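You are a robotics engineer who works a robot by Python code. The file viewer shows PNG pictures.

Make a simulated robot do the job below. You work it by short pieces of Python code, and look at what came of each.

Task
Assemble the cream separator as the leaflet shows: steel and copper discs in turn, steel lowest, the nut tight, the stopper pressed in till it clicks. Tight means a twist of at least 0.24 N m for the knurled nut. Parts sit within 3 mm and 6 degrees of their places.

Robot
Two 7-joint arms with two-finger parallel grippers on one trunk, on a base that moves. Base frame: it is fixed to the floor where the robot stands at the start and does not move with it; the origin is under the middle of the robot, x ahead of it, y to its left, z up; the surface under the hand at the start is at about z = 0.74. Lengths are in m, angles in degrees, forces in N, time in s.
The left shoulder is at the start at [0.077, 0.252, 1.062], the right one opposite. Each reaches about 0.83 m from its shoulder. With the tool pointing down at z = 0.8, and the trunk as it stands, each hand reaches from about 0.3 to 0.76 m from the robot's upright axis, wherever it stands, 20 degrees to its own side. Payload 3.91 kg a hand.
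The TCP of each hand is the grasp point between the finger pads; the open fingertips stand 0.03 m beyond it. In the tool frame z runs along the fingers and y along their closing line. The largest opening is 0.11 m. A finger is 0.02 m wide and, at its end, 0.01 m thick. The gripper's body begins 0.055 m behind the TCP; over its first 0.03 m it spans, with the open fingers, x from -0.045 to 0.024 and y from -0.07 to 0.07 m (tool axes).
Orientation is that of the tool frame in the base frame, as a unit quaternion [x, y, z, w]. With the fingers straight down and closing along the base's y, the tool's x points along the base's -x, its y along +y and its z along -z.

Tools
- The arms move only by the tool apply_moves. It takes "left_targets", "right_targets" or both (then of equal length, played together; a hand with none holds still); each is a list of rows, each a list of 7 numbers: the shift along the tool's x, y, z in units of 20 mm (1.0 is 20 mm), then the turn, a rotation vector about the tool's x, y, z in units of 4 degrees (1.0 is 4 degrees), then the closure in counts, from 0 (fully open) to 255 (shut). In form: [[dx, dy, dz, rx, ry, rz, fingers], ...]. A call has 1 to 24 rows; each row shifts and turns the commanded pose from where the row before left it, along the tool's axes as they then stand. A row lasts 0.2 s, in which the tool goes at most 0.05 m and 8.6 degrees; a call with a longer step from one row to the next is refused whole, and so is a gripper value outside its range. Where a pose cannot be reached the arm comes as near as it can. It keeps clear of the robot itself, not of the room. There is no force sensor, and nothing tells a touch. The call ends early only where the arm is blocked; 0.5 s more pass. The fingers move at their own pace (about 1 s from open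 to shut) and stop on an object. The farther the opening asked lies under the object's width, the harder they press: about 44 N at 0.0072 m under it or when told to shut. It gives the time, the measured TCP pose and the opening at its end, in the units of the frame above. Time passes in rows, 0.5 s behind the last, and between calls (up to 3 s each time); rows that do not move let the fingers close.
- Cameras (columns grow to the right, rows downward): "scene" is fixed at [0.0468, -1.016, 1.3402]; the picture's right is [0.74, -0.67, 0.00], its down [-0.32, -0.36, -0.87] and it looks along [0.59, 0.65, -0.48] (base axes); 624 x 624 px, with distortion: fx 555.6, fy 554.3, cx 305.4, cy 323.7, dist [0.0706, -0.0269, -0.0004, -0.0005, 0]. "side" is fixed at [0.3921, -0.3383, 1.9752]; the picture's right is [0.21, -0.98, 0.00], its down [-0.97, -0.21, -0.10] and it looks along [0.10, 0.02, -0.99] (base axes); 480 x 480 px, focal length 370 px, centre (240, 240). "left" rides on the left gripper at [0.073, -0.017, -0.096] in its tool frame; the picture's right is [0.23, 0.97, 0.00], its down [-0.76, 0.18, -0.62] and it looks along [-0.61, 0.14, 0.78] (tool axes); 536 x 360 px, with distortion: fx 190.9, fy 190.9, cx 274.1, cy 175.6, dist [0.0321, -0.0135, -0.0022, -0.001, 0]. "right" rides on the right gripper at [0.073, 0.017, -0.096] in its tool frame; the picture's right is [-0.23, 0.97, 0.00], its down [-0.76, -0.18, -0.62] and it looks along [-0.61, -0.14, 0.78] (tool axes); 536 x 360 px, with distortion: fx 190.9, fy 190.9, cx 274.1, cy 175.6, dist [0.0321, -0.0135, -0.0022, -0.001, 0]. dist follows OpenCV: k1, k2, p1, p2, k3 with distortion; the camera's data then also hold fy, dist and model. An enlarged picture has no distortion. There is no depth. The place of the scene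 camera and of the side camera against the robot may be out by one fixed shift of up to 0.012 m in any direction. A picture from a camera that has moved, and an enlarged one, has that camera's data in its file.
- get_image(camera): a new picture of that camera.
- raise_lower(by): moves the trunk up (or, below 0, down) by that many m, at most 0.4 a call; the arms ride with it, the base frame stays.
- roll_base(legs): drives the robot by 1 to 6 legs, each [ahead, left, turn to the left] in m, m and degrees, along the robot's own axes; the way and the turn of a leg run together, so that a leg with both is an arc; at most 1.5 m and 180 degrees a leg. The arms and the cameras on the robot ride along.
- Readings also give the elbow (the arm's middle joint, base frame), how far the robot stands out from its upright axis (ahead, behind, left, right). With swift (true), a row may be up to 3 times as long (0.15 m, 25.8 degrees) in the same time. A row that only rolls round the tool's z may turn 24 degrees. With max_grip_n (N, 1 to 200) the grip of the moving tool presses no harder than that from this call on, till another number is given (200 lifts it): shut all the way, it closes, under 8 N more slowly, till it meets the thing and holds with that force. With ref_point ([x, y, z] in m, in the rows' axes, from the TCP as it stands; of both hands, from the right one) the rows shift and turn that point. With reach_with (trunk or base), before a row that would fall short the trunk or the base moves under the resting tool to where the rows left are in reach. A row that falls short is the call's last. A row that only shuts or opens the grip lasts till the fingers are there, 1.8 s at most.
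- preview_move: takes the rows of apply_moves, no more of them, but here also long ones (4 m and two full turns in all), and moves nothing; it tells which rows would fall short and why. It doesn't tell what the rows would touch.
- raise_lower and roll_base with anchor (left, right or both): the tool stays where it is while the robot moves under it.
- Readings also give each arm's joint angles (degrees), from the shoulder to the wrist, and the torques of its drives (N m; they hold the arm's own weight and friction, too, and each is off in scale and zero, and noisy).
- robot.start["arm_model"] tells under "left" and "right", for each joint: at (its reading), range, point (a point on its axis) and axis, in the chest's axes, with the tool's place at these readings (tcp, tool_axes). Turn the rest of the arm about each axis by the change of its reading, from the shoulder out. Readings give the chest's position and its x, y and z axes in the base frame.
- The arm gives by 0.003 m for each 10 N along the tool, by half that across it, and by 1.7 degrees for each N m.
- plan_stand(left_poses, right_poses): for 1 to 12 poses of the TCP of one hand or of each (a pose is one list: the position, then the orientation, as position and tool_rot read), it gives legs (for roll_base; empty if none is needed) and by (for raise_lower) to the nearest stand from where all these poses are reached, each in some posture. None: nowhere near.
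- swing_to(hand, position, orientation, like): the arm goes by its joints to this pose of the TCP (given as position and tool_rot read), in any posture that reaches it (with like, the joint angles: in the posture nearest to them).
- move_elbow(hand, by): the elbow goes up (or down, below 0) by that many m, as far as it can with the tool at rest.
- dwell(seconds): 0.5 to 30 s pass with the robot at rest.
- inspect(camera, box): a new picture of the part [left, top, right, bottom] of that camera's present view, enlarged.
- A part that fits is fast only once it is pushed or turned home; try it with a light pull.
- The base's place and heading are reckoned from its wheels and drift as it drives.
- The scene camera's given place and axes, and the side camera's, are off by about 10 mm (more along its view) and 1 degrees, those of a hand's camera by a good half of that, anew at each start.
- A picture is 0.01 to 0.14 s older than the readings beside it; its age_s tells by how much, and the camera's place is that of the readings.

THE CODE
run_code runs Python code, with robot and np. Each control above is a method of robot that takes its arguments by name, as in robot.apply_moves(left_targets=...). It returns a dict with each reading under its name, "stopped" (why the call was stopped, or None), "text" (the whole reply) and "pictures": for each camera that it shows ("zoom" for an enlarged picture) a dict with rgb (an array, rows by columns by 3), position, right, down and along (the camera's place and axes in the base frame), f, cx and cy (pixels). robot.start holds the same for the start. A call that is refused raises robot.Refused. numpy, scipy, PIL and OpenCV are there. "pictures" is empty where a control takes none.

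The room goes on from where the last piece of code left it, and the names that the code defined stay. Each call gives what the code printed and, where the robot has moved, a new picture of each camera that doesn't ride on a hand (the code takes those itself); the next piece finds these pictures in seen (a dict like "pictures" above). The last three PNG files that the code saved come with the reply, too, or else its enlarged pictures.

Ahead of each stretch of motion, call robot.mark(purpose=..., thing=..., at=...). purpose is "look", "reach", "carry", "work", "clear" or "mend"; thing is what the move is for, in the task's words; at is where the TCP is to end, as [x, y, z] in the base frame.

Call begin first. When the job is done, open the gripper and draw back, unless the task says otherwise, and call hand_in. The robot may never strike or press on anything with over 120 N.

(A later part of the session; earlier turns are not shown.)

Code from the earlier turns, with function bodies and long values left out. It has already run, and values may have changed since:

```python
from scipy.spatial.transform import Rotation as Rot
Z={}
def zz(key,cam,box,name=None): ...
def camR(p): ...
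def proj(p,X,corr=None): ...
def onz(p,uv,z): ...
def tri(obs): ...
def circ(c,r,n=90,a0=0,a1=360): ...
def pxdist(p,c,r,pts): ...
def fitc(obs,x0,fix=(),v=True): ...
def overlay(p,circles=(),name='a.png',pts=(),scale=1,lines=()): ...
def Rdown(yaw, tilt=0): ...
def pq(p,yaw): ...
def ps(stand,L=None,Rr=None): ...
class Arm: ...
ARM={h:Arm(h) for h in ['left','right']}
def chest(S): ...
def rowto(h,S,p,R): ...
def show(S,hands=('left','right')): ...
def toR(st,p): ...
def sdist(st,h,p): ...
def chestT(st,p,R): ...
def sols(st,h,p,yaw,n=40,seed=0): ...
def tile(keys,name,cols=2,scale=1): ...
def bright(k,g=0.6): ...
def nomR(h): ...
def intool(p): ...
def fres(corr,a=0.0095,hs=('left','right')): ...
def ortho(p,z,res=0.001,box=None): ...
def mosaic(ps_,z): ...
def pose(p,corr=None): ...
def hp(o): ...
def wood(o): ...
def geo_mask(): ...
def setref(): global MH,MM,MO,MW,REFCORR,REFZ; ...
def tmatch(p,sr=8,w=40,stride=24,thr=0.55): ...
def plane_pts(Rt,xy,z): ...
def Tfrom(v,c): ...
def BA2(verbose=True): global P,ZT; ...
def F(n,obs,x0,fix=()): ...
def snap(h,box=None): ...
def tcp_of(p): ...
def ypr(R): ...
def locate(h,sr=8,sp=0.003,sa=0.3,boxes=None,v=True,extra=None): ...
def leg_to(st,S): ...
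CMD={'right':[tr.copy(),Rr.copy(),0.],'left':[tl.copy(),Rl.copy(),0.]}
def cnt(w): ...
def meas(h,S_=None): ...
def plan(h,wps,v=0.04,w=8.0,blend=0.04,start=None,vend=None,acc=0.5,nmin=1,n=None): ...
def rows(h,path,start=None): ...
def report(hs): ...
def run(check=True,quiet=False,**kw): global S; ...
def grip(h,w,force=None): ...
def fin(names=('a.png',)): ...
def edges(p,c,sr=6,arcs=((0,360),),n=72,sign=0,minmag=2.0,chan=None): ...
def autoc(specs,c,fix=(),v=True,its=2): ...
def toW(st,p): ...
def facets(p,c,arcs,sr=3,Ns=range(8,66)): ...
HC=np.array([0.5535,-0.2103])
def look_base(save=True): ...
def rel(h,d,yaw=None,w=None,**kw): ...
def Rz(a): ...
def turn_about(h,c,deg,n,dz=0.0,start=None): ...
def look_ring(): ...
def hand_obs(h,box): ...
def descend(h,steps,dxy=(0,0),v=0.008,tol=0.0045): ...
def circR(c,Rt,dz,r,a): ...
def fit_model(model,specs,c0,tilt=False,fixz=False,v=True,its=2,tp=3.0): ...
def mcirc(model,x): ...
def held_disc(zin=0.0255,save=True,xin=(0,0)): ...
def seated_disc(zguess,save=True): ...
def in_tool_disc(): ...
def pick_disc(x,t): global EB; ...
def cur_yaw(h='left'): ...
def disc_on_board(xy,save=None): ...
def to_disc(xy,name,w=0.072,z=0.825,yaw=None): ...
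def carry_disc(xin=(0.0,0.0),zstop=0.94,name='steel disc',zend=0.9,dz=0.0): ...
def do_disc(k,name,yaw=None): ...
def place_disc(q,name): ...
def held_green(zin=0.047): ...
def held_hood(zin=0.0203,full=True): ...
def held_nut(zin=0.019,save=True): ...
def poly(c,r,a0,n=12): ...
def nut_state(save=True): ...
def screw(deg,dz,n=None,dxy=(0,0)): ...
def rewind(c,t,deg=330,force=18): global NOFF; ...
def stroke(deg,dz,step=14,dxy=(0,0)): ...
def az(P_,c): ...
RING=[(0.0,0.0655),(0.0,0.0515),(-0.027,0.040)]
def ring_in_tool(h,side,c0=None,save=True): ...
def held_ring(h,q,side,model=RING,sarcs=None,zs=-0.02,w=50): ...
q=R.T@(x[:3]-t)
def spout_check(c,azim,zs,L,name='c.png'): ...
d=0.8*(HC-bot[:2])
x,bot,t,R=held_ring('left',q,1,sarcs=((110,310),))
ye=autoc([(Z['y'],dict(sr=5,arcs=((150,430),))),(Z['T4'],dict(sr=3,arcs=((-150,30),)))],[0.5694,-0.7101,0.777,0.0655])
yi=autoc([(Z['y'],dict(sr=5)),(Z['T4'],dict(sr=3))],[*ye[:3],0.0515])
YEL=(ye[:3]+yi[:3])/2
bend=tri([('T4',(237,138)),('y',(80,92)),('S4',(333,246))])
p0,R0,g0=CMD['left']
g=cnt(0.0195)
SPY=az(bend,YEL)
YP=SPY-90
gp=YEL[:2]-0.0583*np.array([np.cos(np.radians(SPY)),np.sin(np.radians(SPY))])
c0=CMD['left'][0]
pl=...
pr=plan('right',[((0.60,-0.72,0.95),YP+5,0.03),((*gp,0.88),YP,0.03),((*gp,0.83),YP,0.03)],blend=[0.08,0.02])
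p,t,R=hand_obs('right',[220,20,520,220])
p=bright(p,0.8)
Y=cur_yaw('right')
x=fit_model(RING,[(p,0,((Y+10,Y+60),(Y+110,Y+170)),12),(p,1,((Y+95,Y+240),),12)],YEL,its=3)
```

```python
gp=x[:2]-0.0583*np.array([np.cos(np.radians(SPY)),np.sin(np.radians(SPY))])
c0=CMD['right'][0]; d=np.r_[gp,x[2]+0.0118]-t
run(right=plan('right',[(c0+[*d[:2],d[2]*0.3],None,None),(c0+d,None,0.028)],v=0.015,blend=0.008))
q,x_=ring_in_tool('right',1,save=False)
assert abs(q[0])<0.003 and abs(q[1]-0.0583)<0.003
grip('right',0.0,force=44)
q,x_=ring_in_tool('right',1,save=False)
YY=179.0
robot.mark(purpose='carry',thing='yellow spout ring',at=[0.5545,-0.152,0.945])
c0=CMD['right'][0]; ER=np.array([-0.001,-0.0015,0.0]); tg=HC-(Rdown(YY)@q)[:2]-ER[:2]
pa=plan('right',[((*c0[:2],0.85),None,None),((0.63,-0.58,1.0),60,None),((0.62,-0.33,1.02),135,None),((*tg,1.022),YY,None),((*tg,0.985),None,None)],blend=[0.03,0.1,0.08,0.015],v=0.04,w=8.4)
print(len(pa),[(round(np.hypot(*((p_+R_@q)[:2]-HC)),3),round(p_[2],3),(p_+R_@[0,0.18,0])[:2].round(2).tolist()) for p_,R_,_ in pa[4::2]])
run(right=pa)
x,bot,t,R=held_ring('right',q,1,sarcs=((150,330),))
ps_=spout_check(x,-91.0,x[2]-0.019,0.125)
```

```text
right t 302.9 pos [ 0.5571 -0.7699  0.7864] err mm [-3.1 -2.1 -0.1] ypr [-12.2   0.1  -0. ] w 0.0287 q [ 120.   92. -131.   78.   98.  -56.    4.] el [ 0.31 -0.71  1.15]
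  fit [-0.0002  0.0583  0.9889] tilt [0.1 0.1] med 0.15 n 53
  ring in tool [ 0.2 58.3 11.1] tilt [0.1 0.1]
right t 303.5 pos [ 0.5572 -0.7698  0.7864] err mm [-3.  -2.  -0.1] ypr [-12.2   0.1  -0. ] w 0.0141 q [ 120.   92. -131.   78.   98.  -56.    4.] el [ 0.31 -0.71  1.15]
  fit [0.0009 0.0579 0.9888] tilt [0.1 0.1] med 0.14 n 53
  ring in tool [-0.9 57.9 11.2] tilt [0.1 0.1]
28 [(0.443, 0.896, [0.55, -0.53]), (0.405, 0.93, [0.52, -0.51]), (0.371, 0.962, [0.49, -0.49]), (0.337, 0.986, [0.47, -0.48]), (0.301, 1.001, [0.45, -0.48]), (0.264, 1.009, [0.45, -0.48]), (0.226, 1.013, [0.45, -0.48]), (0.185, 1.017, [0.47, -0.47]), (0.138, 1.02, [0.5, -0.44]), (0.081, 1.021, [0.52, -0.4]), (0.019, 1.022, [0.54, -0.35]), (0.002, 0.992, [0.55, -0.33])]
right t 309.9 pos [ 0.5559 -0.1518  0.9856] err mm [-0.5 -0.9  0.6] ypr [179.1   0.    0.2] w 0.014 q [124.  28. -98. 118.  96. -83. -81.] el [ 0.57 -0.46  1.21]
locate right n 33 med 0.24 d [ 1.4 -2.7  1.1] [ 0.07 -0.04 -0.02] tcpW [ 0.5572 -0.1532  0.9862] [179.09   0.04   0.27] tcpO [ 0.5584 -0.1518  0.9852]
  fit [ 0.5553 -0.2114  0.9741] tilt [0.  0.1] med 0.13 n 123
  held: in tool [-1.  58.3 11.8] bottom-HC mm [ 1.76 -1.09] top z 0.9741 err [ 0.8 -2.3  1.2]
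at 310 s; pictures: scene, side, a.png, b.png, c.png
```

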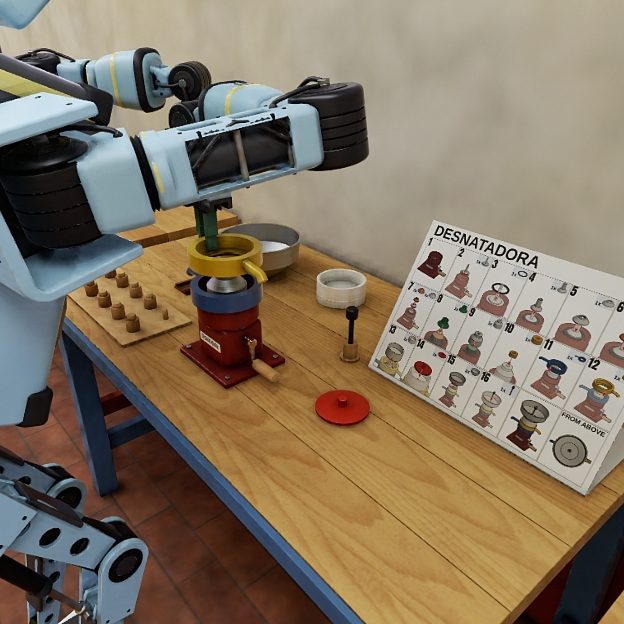

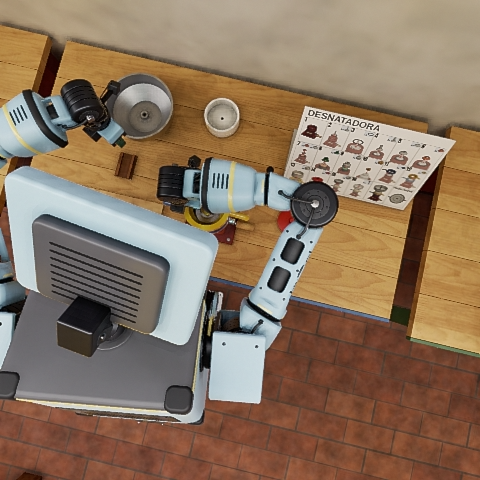

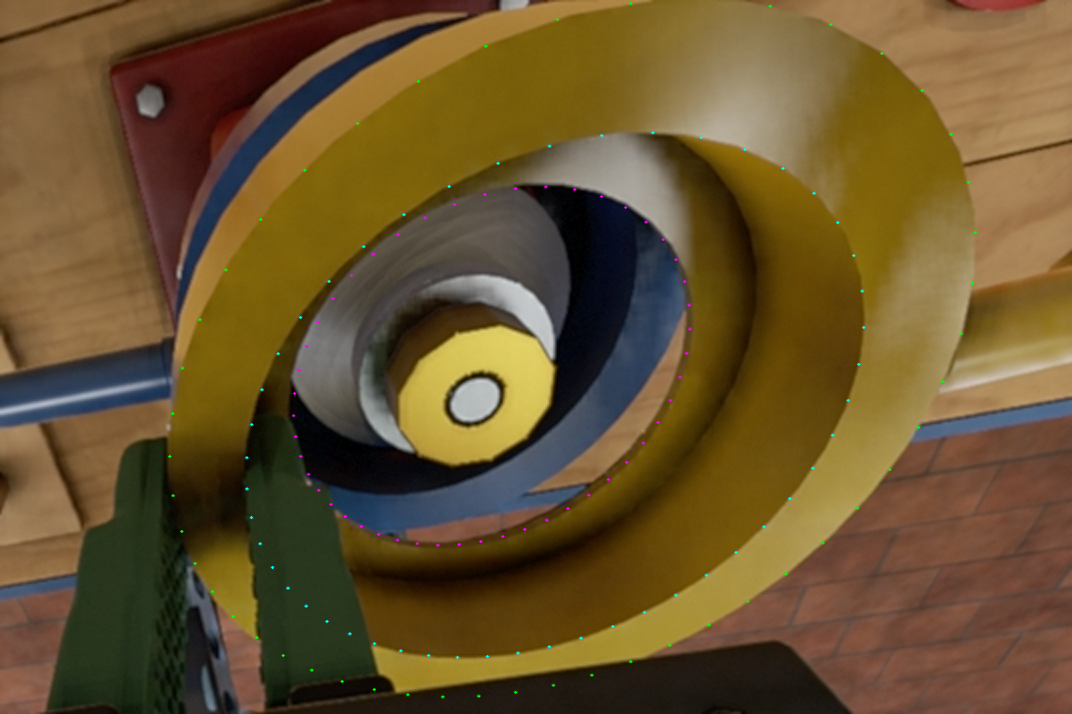

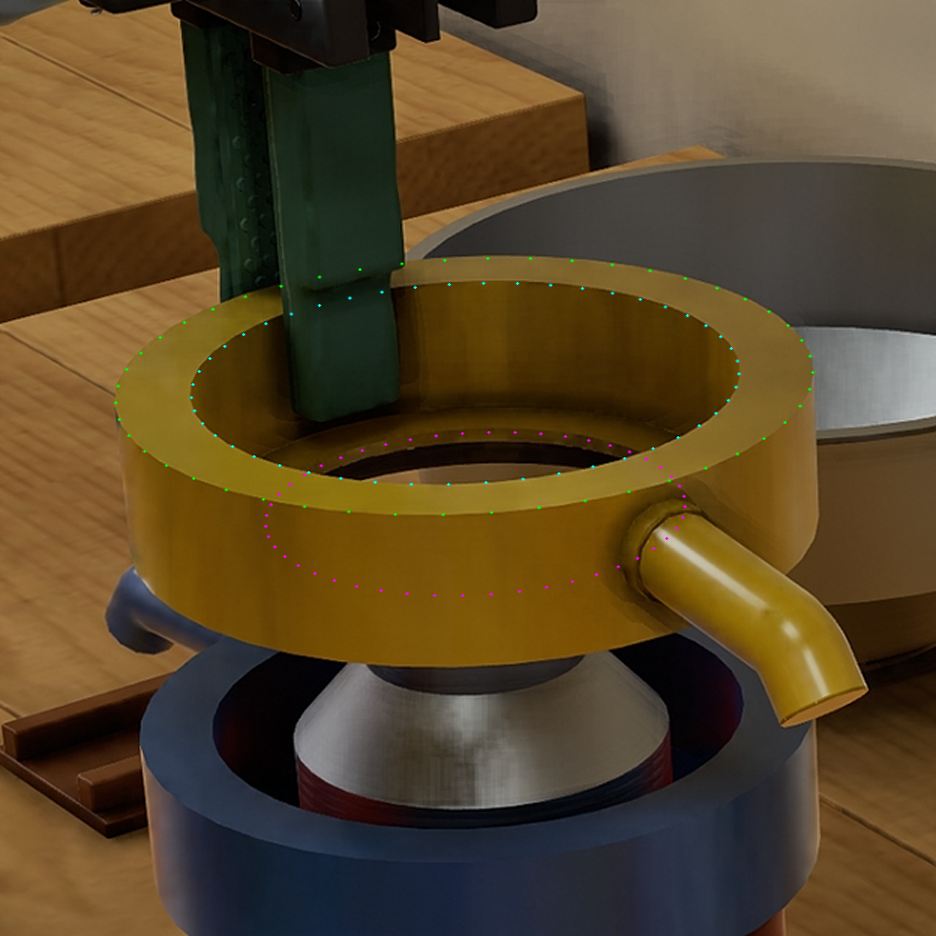

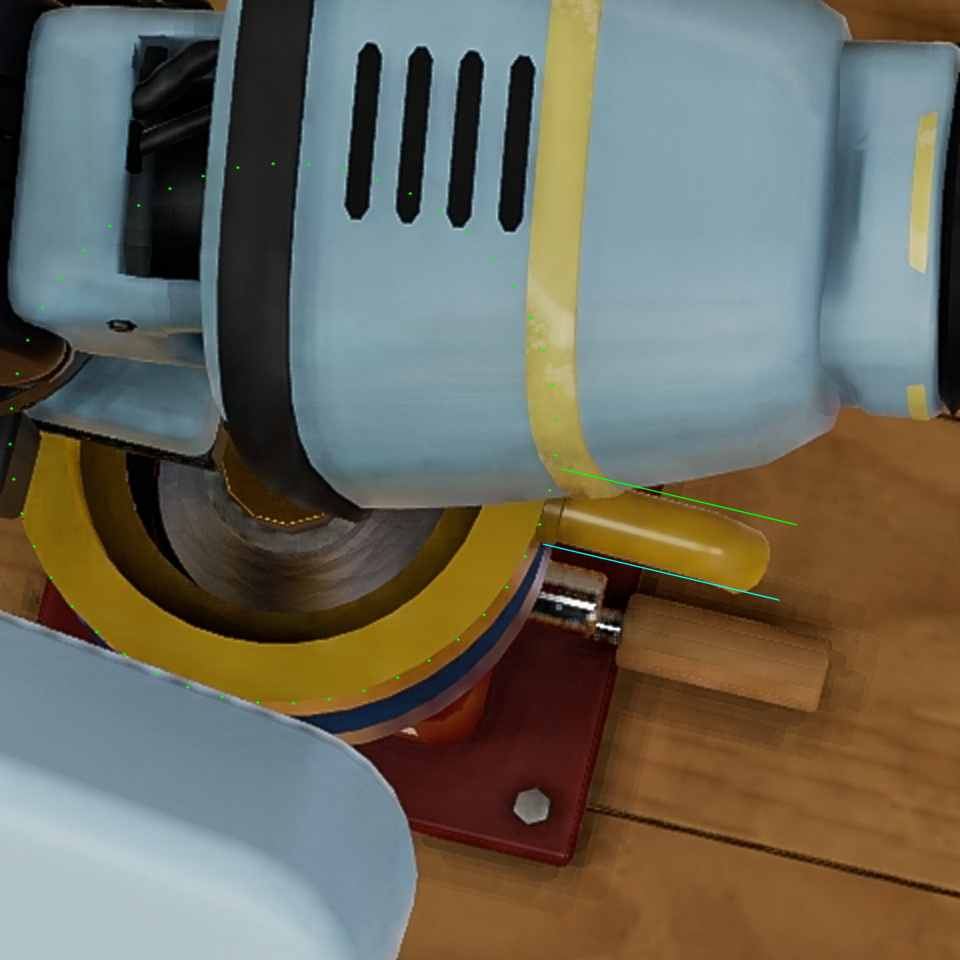

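```python
import inspect as _i
robot.mark(purpose='carry',thing='yellow spout ring',at=[0.5555,-0.152,0.9466])
d=HC-bot[:2]
run(right=rel('right',[d[0]*0.8,d[1]*0.8,0.945-x[2]],v=0.04))
x,bot,t,R=held_ring('right',q,1,sarcs=((150,330),))
```

```text
right t 310.8 pos [ 0.5529 -0.1508  0.9556] err mm [-2.1 -0.7 -0.3] ypr [179.    0.    0.2] w 0.014 q [ 120.   27. -100.  119.   92.  -81.  -80.] el [ 0.57 -0.46  1.2 ]
locate right n 25 med 0.21 d [ 2.3 -1.   1.3] [-0.07  0.03  0.  ] tcpW [ 0.5553 -0.1528  0.9579] [179.06  -0.04   0.19] tcpO [ 0.5557 -0.153   0.9566]
  fit [ 0.5531 -0.2115  0.945 ] tilt [-0.5  0.1] med 0.32 n 125
  held: in tool [-1.3 58.7 12.7] bottom-HC mm [-0.48 -1.43] top z 0.945 err [ 0.3 -2.8  2. ]
at 311 s; pictures: scene, side, a.png, b.png
```

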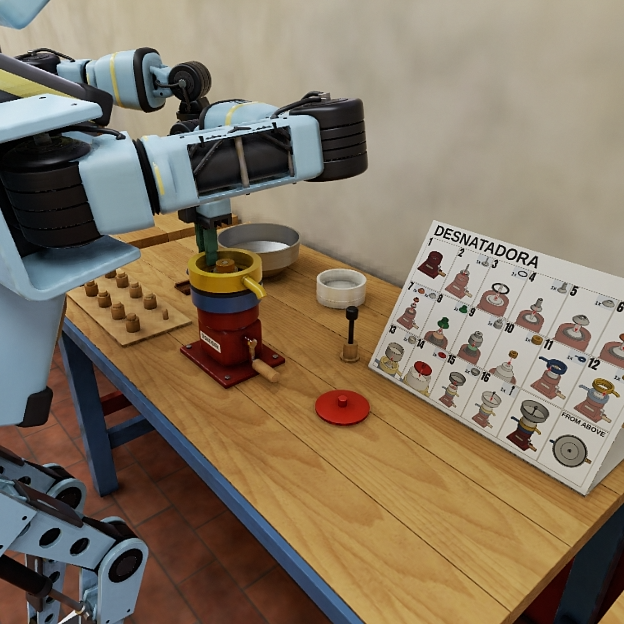

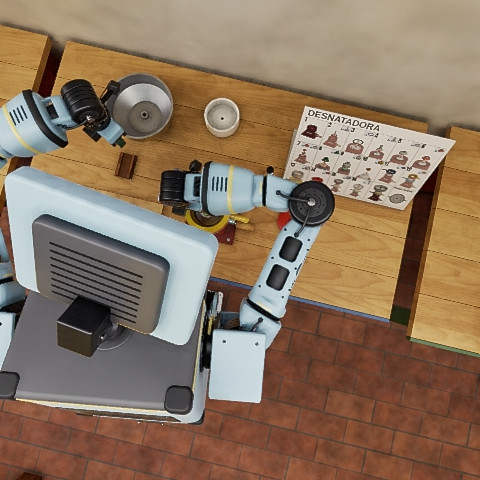

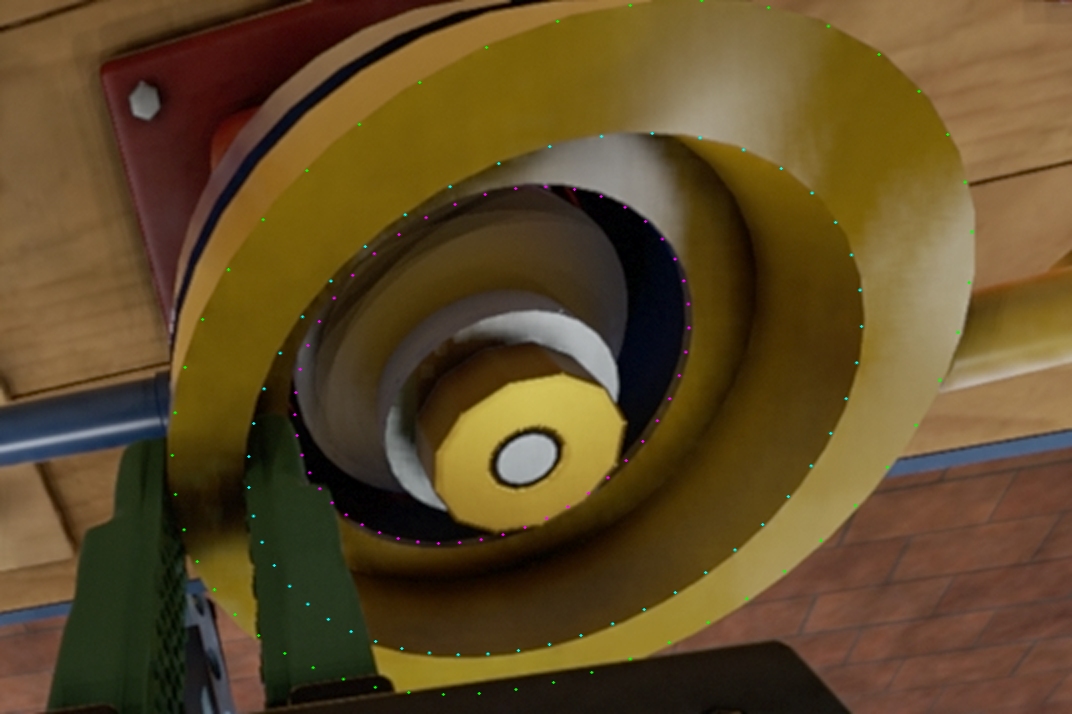

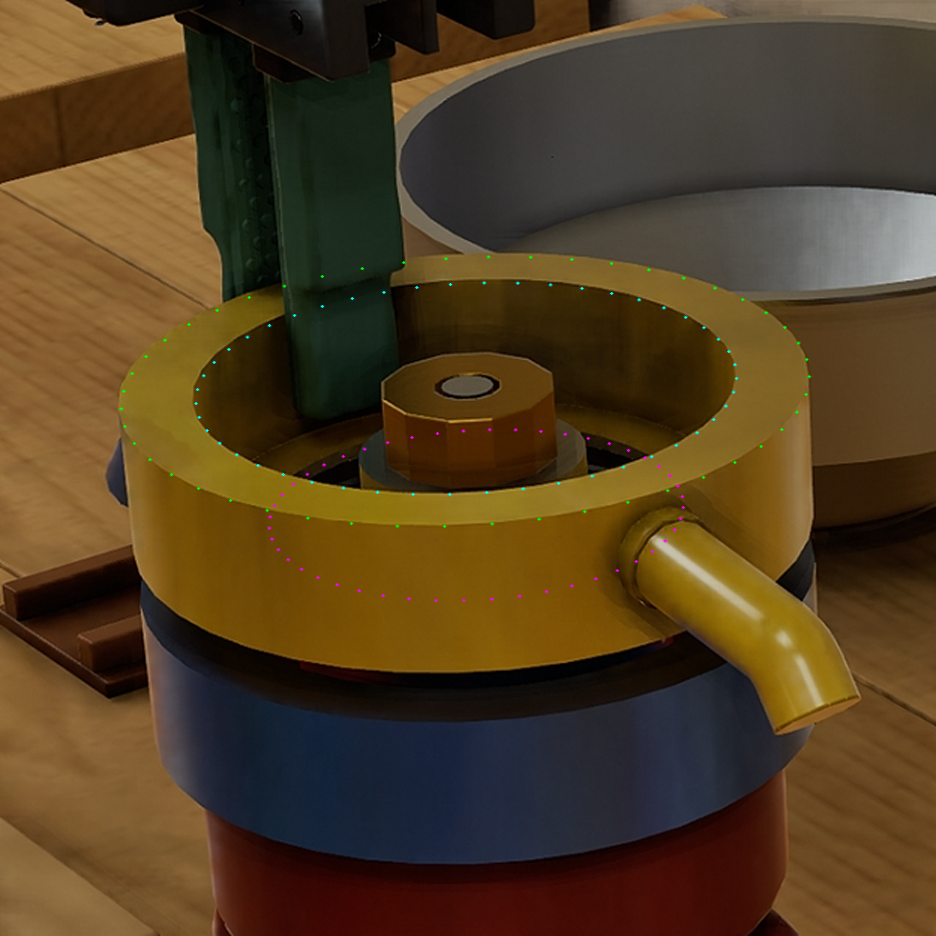

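```python
d=HC-bot[:2]
ok=descend('right',[0.0025,0.005,0.005],dxy=d*0.8)
x,bot,t,R=held_ring('right',q,1,sarcs=((150,330),))
```

```text
z cmd 0.9534 lag -0.3 mm [16.39, 0.35, 8.25, -1.52]
 z cmd 0.9484 lag -0.7 mm [16.32, 0.53, 8.15, -1.02]
 z cmd 0.9434 lag 0.6 mm [14.77, 0.94, 7.7, -1.34]
locate right n 23 med 0.2 d [ 1.5 -0.9  2.8] [-0.06 -0.12 -0.07] tcpW [ 0.5551 -0.1517  0.9466] [179.06   0.01  -0.1 ] tcpO [ 0.556  -0.1521  0.944 ]
  fit [ 0.5529 -0.2105  0.9341] tilt [-0.5  0.2] med 0.27 n 124
  held: in tool [-1.2 58.8 12.6] bottom-HC mm [-0.72 -0.57] top z 0.9341 err [-0.3 -2.8  3.2]
at 313 s; pictures: scene, side, a.png, b.png
```

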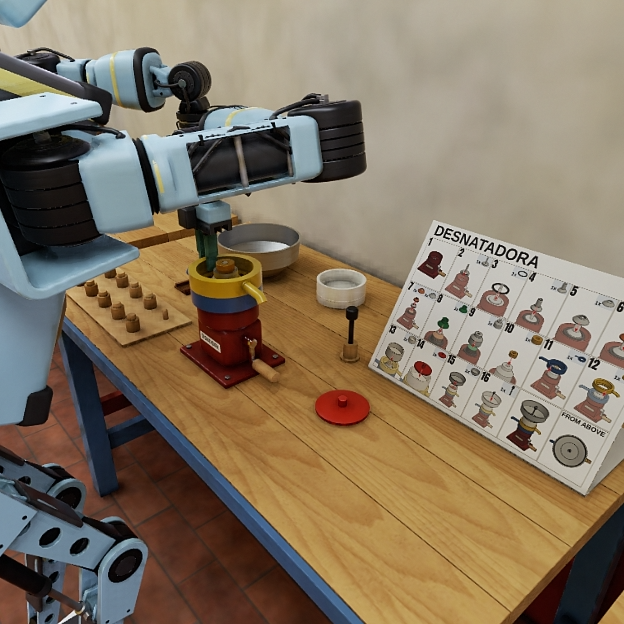

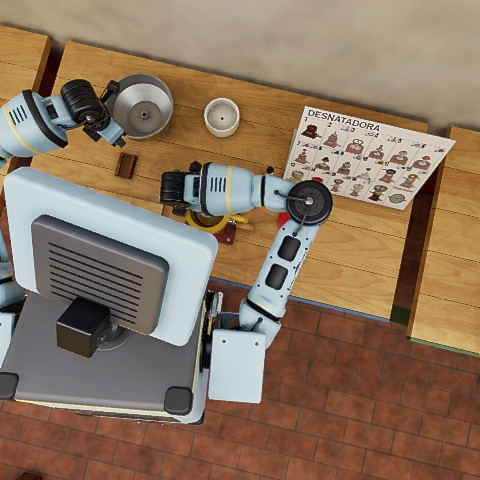

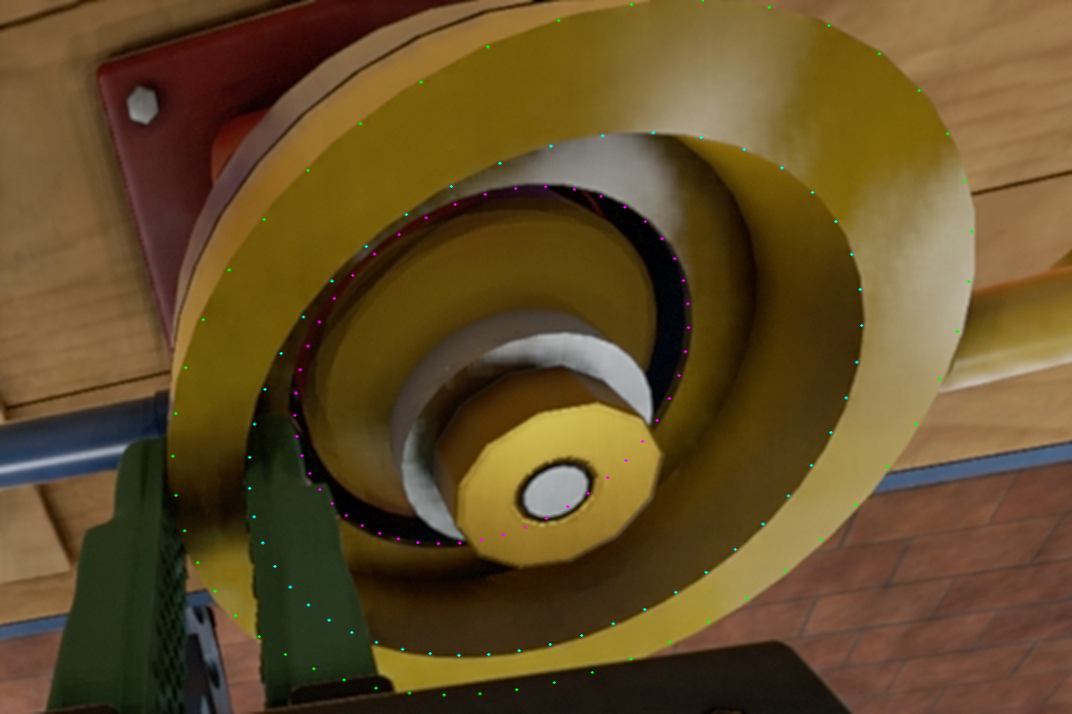

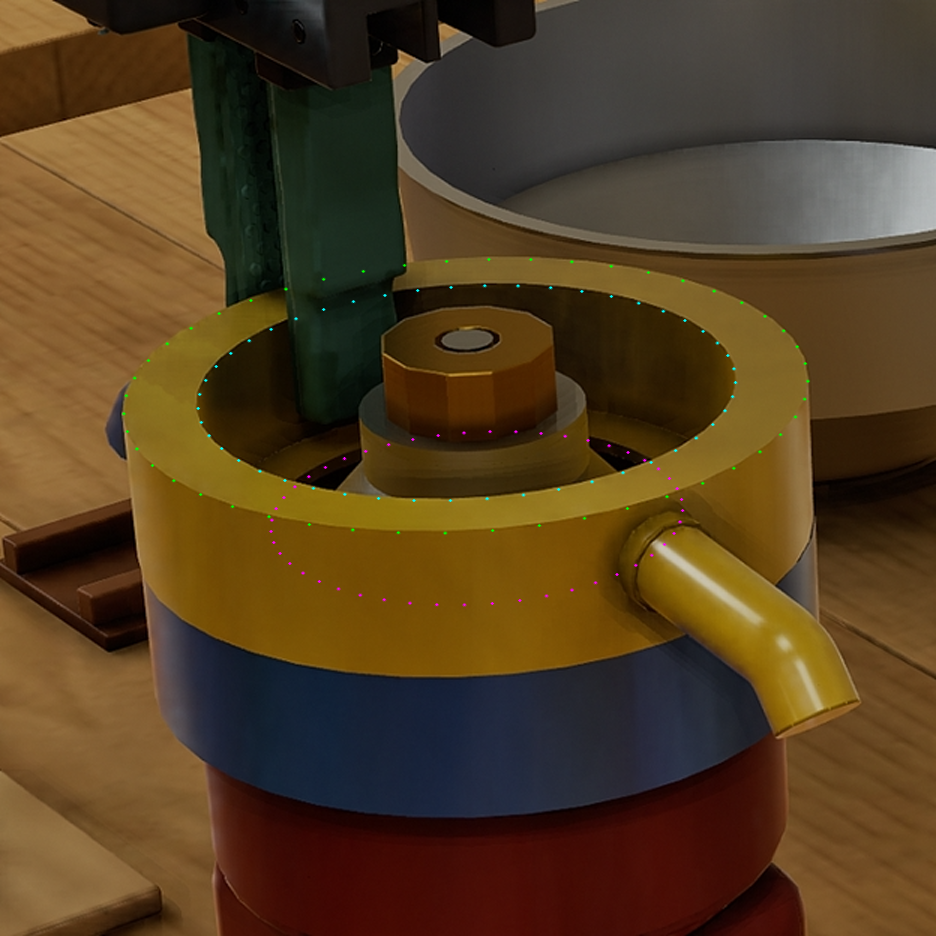

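```python
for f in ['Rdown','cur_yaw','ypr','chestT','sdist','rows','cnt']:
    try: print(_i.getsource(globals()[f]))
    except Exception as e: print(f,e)
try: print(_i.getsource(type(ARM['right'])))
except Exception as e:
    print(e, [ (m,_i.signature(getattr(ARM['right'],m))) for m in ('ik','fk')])
def Rtilt(yaw,tl):
    # fingers lean toward the camera side (+x) by tl degrees, about the closing axis
    return Rdown(yaw)@Rot.from_rotvec([0,np.radians(tl),0]).as_matrix()
def ev(a): return np.array([np.cos(np.radians(a)),np.sin(np.radians(a)),0])
CH=np.array([0.8917,-0.1703,0.7961])
def ch_pose(c,phi,tl,dz=-0.011,r=0.0537):
    R=Rtilt(phi-90,tl); G=c+ev(phi)*r+[0,0,dz]; return G-R[:,2]*0.018,R
sh=np.array([0.246,-0.378,1.162])
for phi in (210,225,240,255,270):
    print(phi,[round(float(np.linalg.norm(ch_pose(CH,phi,tl)[0]-0.19*Rtilt(phi-90,tl)[:,2]-sh)),3) for tl in (0,10,15,20,25,30)])
zz('chs','scene',[300,250,384,334],'a.png'); zz('chd','side',[190,85,254,149],'b.png')
```

```text
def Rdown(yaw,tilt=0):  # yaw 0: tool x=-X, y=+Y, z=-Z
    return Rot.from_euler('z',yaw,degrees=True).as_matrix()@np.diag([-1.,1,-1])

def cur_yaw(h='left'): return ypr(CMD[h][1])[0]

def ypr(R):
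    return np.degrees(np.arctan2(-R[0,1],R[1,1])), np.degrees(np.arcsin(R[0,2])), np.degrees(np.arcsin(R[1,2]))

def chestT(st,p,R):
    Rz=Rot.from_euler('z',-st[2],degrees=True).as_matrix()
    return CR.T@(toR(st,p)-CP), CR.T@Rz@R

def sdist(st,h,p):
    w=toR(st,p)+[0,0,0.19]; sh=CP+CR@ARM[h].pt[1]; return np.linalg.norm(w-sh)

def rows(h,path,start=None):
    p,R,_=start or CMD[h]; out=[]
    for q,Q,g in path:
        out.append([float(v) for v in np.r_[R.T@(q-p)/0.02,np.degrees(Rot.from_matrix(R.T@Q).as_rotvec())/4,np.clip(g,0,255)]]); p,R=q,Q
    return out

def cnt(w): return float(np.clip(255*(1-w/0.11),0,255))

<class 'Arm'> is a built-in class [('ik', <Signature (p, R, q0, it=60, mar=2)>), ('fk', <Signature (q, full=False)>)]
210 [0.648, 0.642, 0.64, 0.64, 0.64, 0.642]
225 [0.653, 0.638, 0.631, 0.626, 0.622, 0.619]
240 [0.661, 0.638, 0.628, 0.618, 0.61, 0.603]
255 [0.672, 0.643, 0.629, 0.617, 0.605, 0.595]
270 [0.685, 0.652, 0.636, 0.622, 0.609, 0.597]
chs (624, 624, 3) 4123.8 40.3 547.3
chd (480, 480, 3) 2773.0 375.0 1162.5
at 313 s; pictures: a.png, b.png
```

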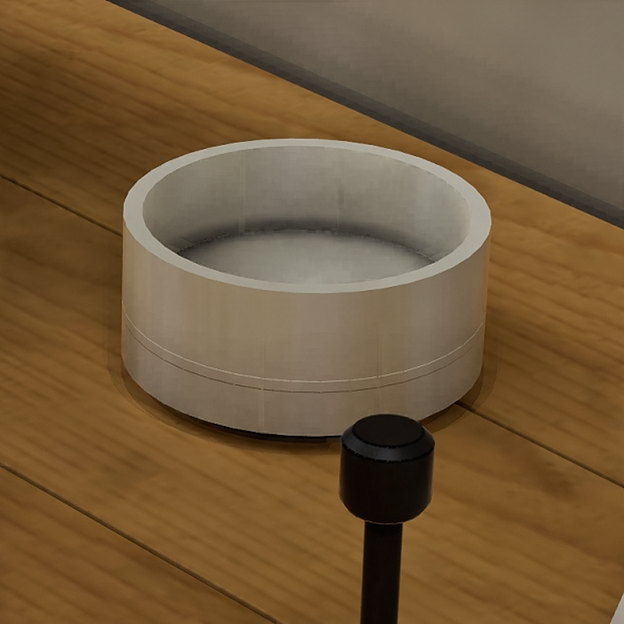

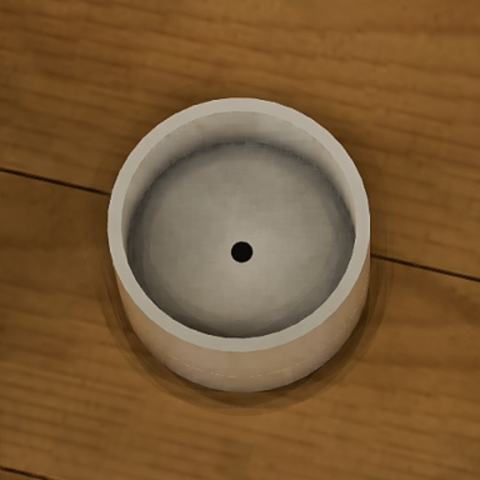

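```python
PHI=250; TL=20
pg,Rg=ch_pose(CH,PHI,TL)
p0=CMD['right'][0].copy()
st=[p0+[0,0,0.001],CMD['right'][1],cnt(0.027)]
path=plan('right',[(p0+[0,0,0.085],None,None),(pg+[-0.02,0,0.13],Rg,0.03),(pg+[0,0,0.05],Rg,0.03)],v=0.045,blend=[0.04,0.06],start=st)
print(len(path), robot.preview_move(right_targets=rows('right',path+[(pg,Rg,cnt(0.03))]))['text'])
robot.mark(purpose='clear',thing='yellow spout ring',at=list(p0+[0,0,0.085]))
run(right=[(st[0],st[1],255.)],check=False,quiet=True)
grip('right',0.027)
robot.mark(purpose='reach',thing='float chamber',at=list(pg))
run(right=path)
T,t,R=locate('right')
p=snap('right'); p['T']=T
overlay(p,[[*CH,0.0578],[*CH,0.0516]],'a.png',scale=2)
sx=snap('scene',[175,235,275,335]); overlay(sx,mcirc(RING,np.r_[HC,0.9345]),'b.png',scale=1.3)
```

```text
13 every row is in reach
right t 314.2 pos [ 0.5539 -0.1505  0.9436] err mm [-1.5 -1.6 -0.8] ypr [179.   -0.1   0. ] w 0.0268 q [ 120.   26. -102.  118.   90.  -80.  -80.] el [ 0.57 -0.46  1.19]
right t 317.2 pos [ 0.8649 -0.2198  0.8527] err mm [-2.6 -1.1  0.7] ypr [160.1  19.   -6.8] w 0.0304 q [ 107.   15. -105.   53.   75.  -66. -107.] el [ 0.58 -0.39  1.12]
locate right n 21 med 0.25 d [-1.8 -0.8  2.8] [-0.04  0.13  0.13] tcpW [ 0.8644 -0.2214  0.854 ] [160.13  18.75  -6.8 ] tcpO [ 0.8691 -0.2217  0.8511]
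at 317 s; pictures: scene, side, a.png, b.png
```

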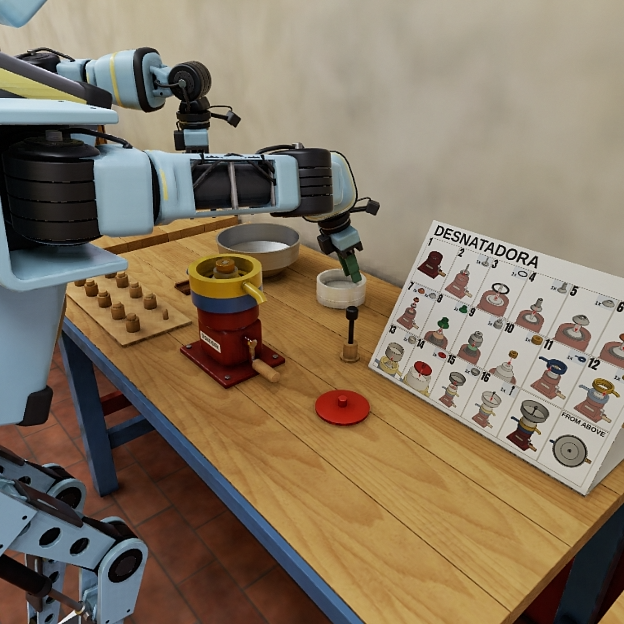

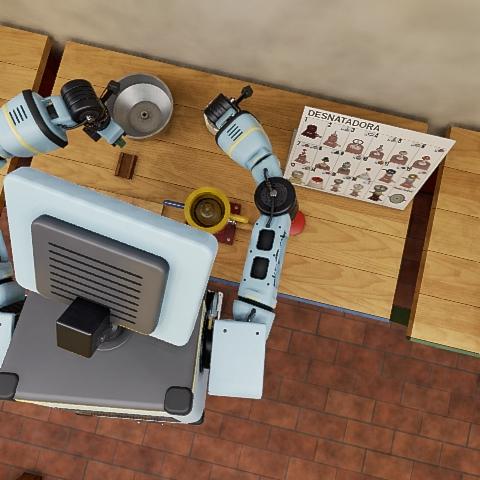

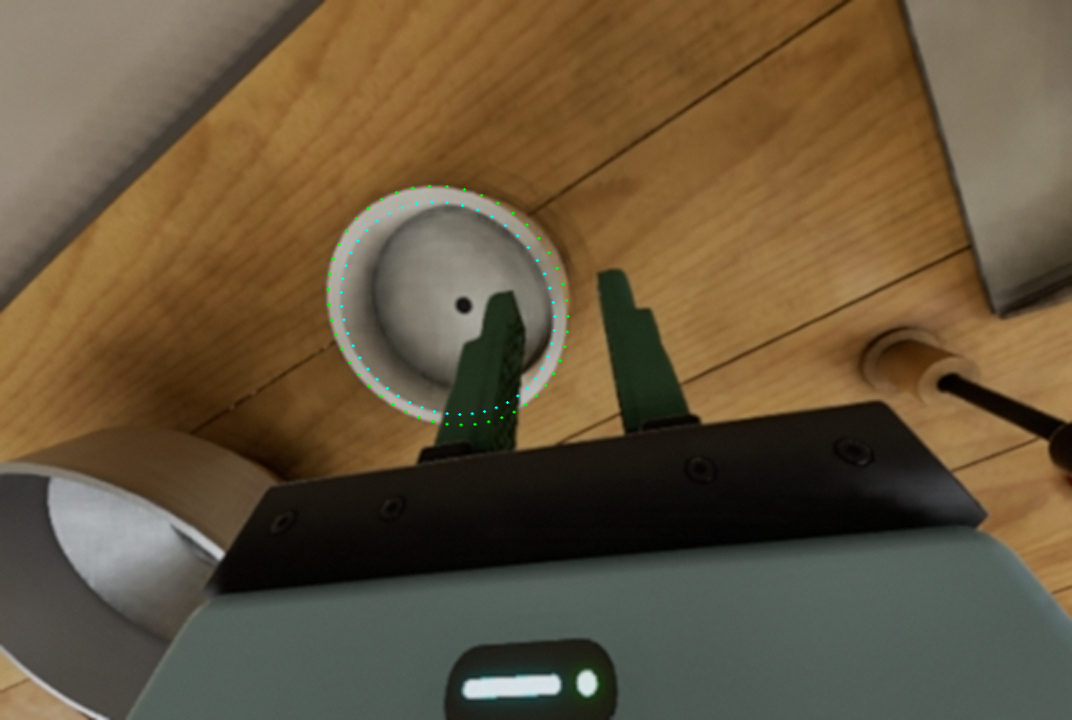

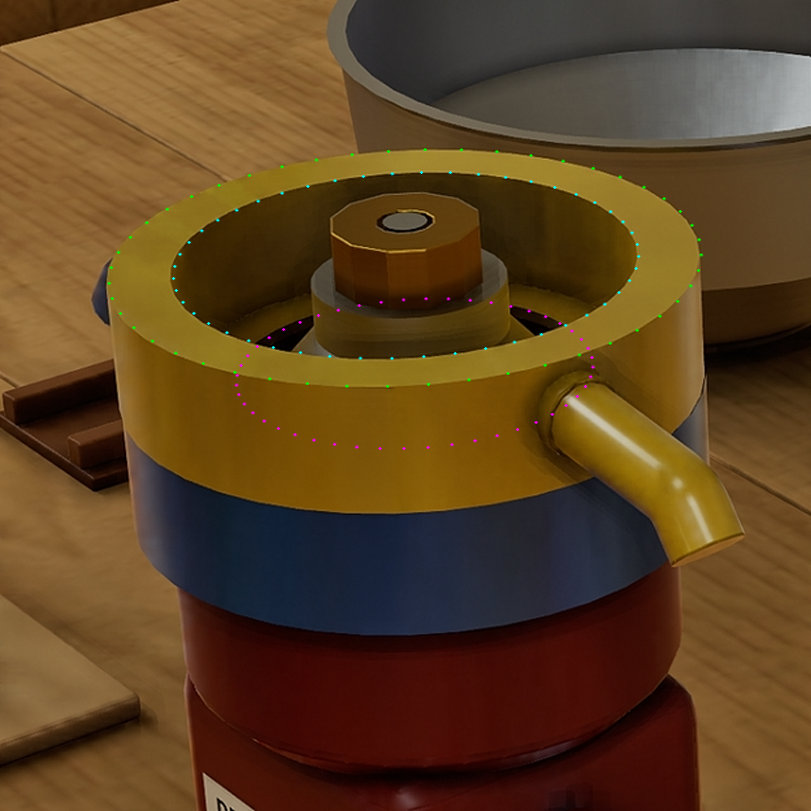

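```python
u,v=proj(Z['side'],np.r_[HC,0.9345])[0]; sd=snap('side',[int(u-40),int(v-40),int(u+40),int(v+40)])
xy=fit_model(RING,[(sx,0,((0,360),),4),(sx,1,((0,360),),4),(sd,0,((0,360),),4),(sd,1,((0,360),),4)],np.r_[HC,0.9345],tilt=True)
YC=xy[:3].copy()
overlay(sd,mcirc(RING,xy),'c.png',scale=1.5)
ph=snap('right',[150,80,300,230]); ph['T']=T; Z['chh']=ph
overlay(ph,[[*CH,0.0578],[*CH,0.0516],[*CH[:2],0.766,0.0516],[*CH[:2],0.766,0.0045]],'a.png',scale=2)
overlay('chs',[[*CH,0.0578],[*CH,0.0516],[*CH[:2],0.766,0.0516],[*CH[:2],0.7471,0.0578],[*CH[:2],0.7402,0.05]],'b.png',scale=1.5)
print((t-CMD['right'][0])*1e3, pg)
```

```text
fit [ 0.5531 -0.2099  0.9344] tilt [ 0.1 -0. ] med 0.13 n 273
[-3.1033 -2.7937  1.9936] [ 0.8675 -0.2187  0.802 ]
at 317 s; pictures: c.png, a.png, b.png
```

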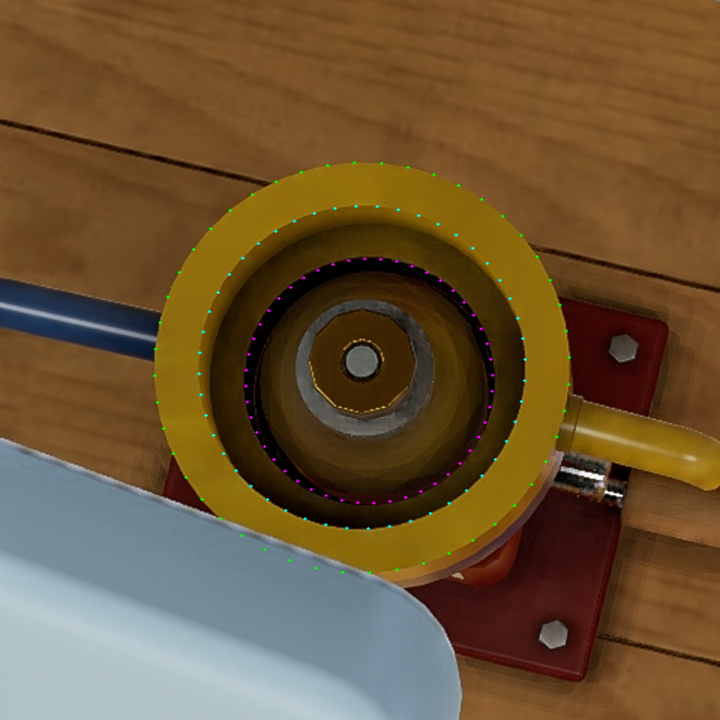

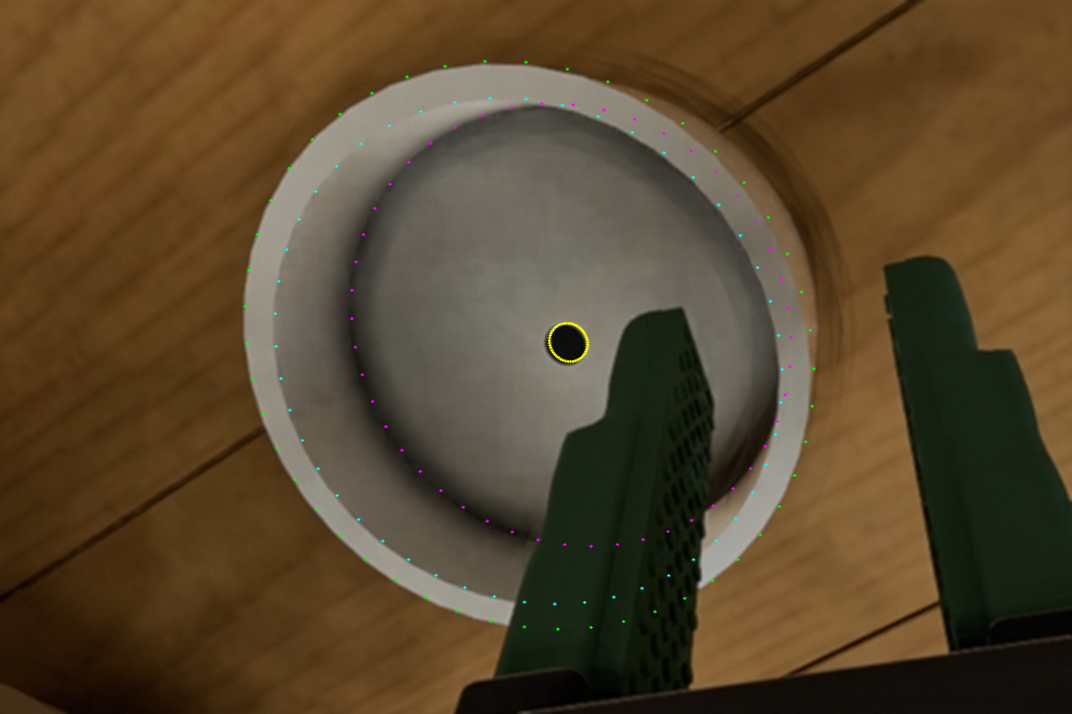

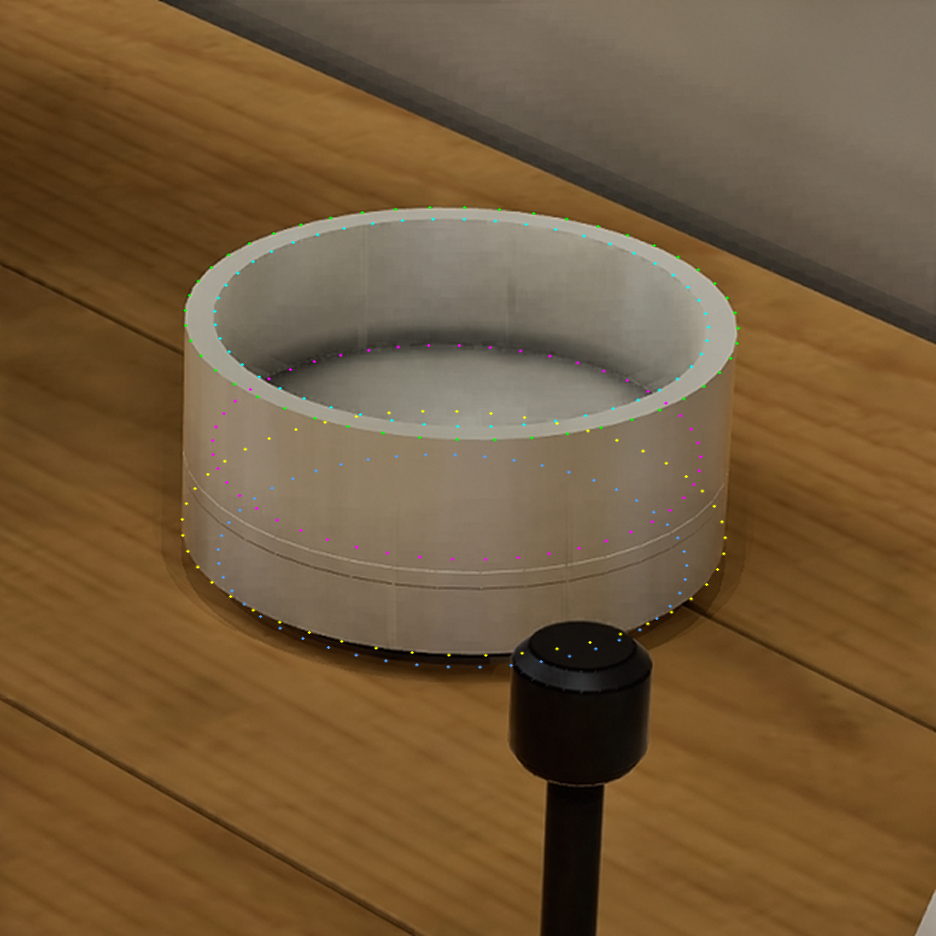

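```python
e=t-CMD['right'][0]
robot.mark(purpose='reach',thing='float chamber',at=list(pg))
run(right=plan('right',[(pg-e,Rg,0.021)],v=0.025))
T,t,R=locate('right')
CHM=[(0,0.0578),(0,0.0516),(-0.030,0.0048),(-0.049,0.0578)]
ph=snap('right',[110,50,330,230]); ph['T']=T
print('tcp err',((t-pg)*1e3).round(1), 'centre in tool',(R.T@(CH-t)*1e3).round(1))
overlay(ph,mcirc(CHM,CH),'a.png',scale=1.5)
zz('chs2','scene',[300,235,384,319],'b.png')
```

```text
right t 318.7 pos [ 0.8673 -0.2179  0.8002] err mm [-3.4 -2.   0.2] ypr [160.   18.8  -6.9] w 0.0214 q [ 102.   11. -107.   44.   76.  -60. -109.] el [ 0.58 -0.37  1.09]
locate right n 12 med 0.16 d [ 0.3 -2.1  2.2] [-0.01  0.09 -0.03] tcpW [ 0.8676 -0.2196  0.8032] [159.96  18.72  -6.88] tcpO [ 0.87   -0.2187  0.8009]
tcp err [ 0.  -0.9  1.2] centre in tool [  3.  -54.6   8.5]
chs2 (624, 624, 3) 4127.8 40.3 658.9
at 319 s; pictures: scene, side, a.png, b.png
```

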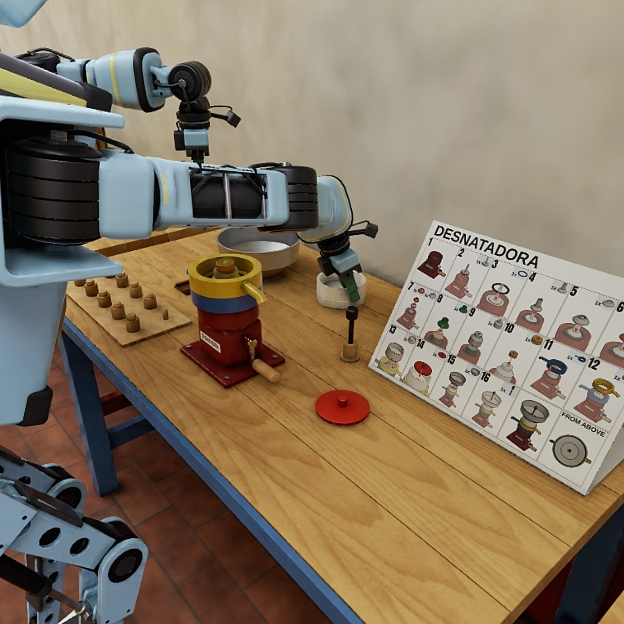

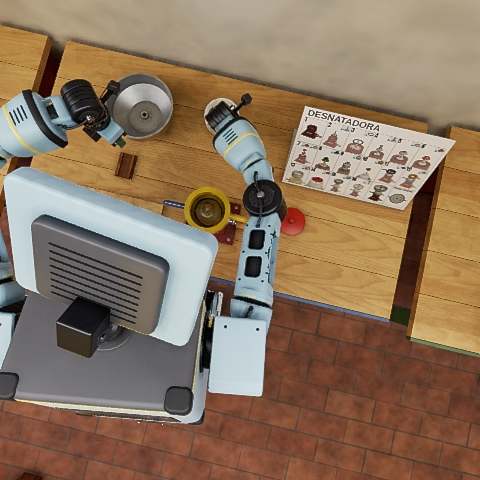

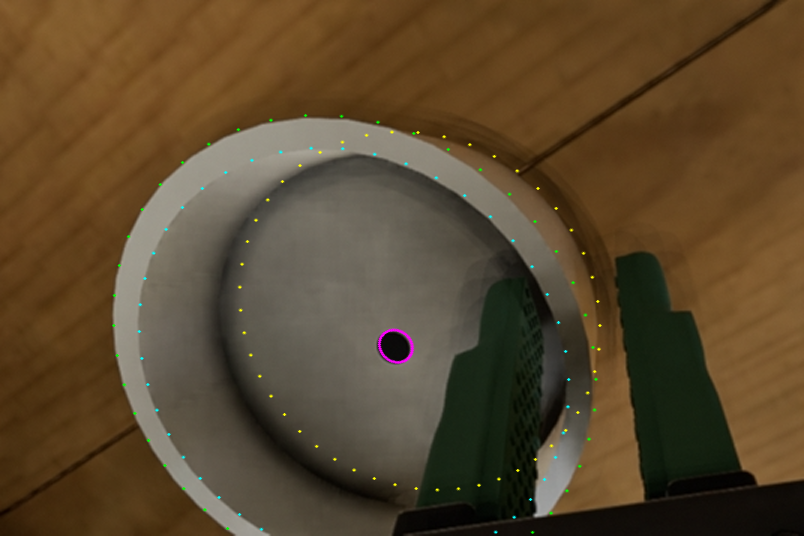

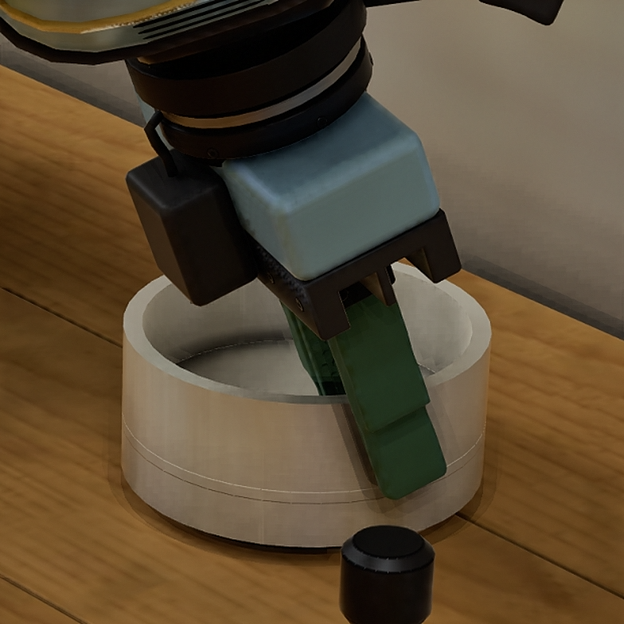

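```python
grip('right',0.0,force=44)
T,t,R=locate('right')
ph=snap('right',[110,50,330,230]); ph['T']=T
sx=snap('scene',[300,245,384,329])
Y=cur_yaw('right')
x=fit_model(CHM,[(ph,0,((-30,170),),10),(ph,1,((-80,170),),10),(ph,2,((0,360),),10),(sx,0,((130,220),(290,360)),4),(sx,3,((150,240),),4)],CH,tilt=True,its=3)
overlay(ph,mcirc(CHM,x),'a.png',scale=1.5); overlay(sx,mcirc(CHM,x),'b.png',scale=1.3)
qc=R.T@(x[:3]-t); nc=R.T@Rot.from_rotvec([x[3],x[4],0]).as_matrix()[:,2]
print((qc*1e3).round(1),nc)
```

```text
right t 319.3 pos [ 0.8671 -0.2178  0.8001] err mm [-3.6 -1.9  0.1] ypr [160.1  18.8  -6.9] w 0.0067 q [ 102.   11. -107.   44.   76.  -60. -109.] el [ 0.58 -0.37  1.09]
locate right n 15 med 0.28 d [ 0.3 -2.1  2.2] [-0.02  0.08 -0.02] tcpW [ 0.8674 -0.2194  0.8031] [159.99  18.68  -6.94] tcpO [ 0.8698 -0.2185  0.8008]
  fit [ 0.8914 -0.1705  0.7958] tilt [0.  0.4] med 0.31 n 186
[  3.  -54.2   8.6] [ 0.348   0.0027 -0.9375]
at 319 s; pictures: scene, side, a.png, b.png
```

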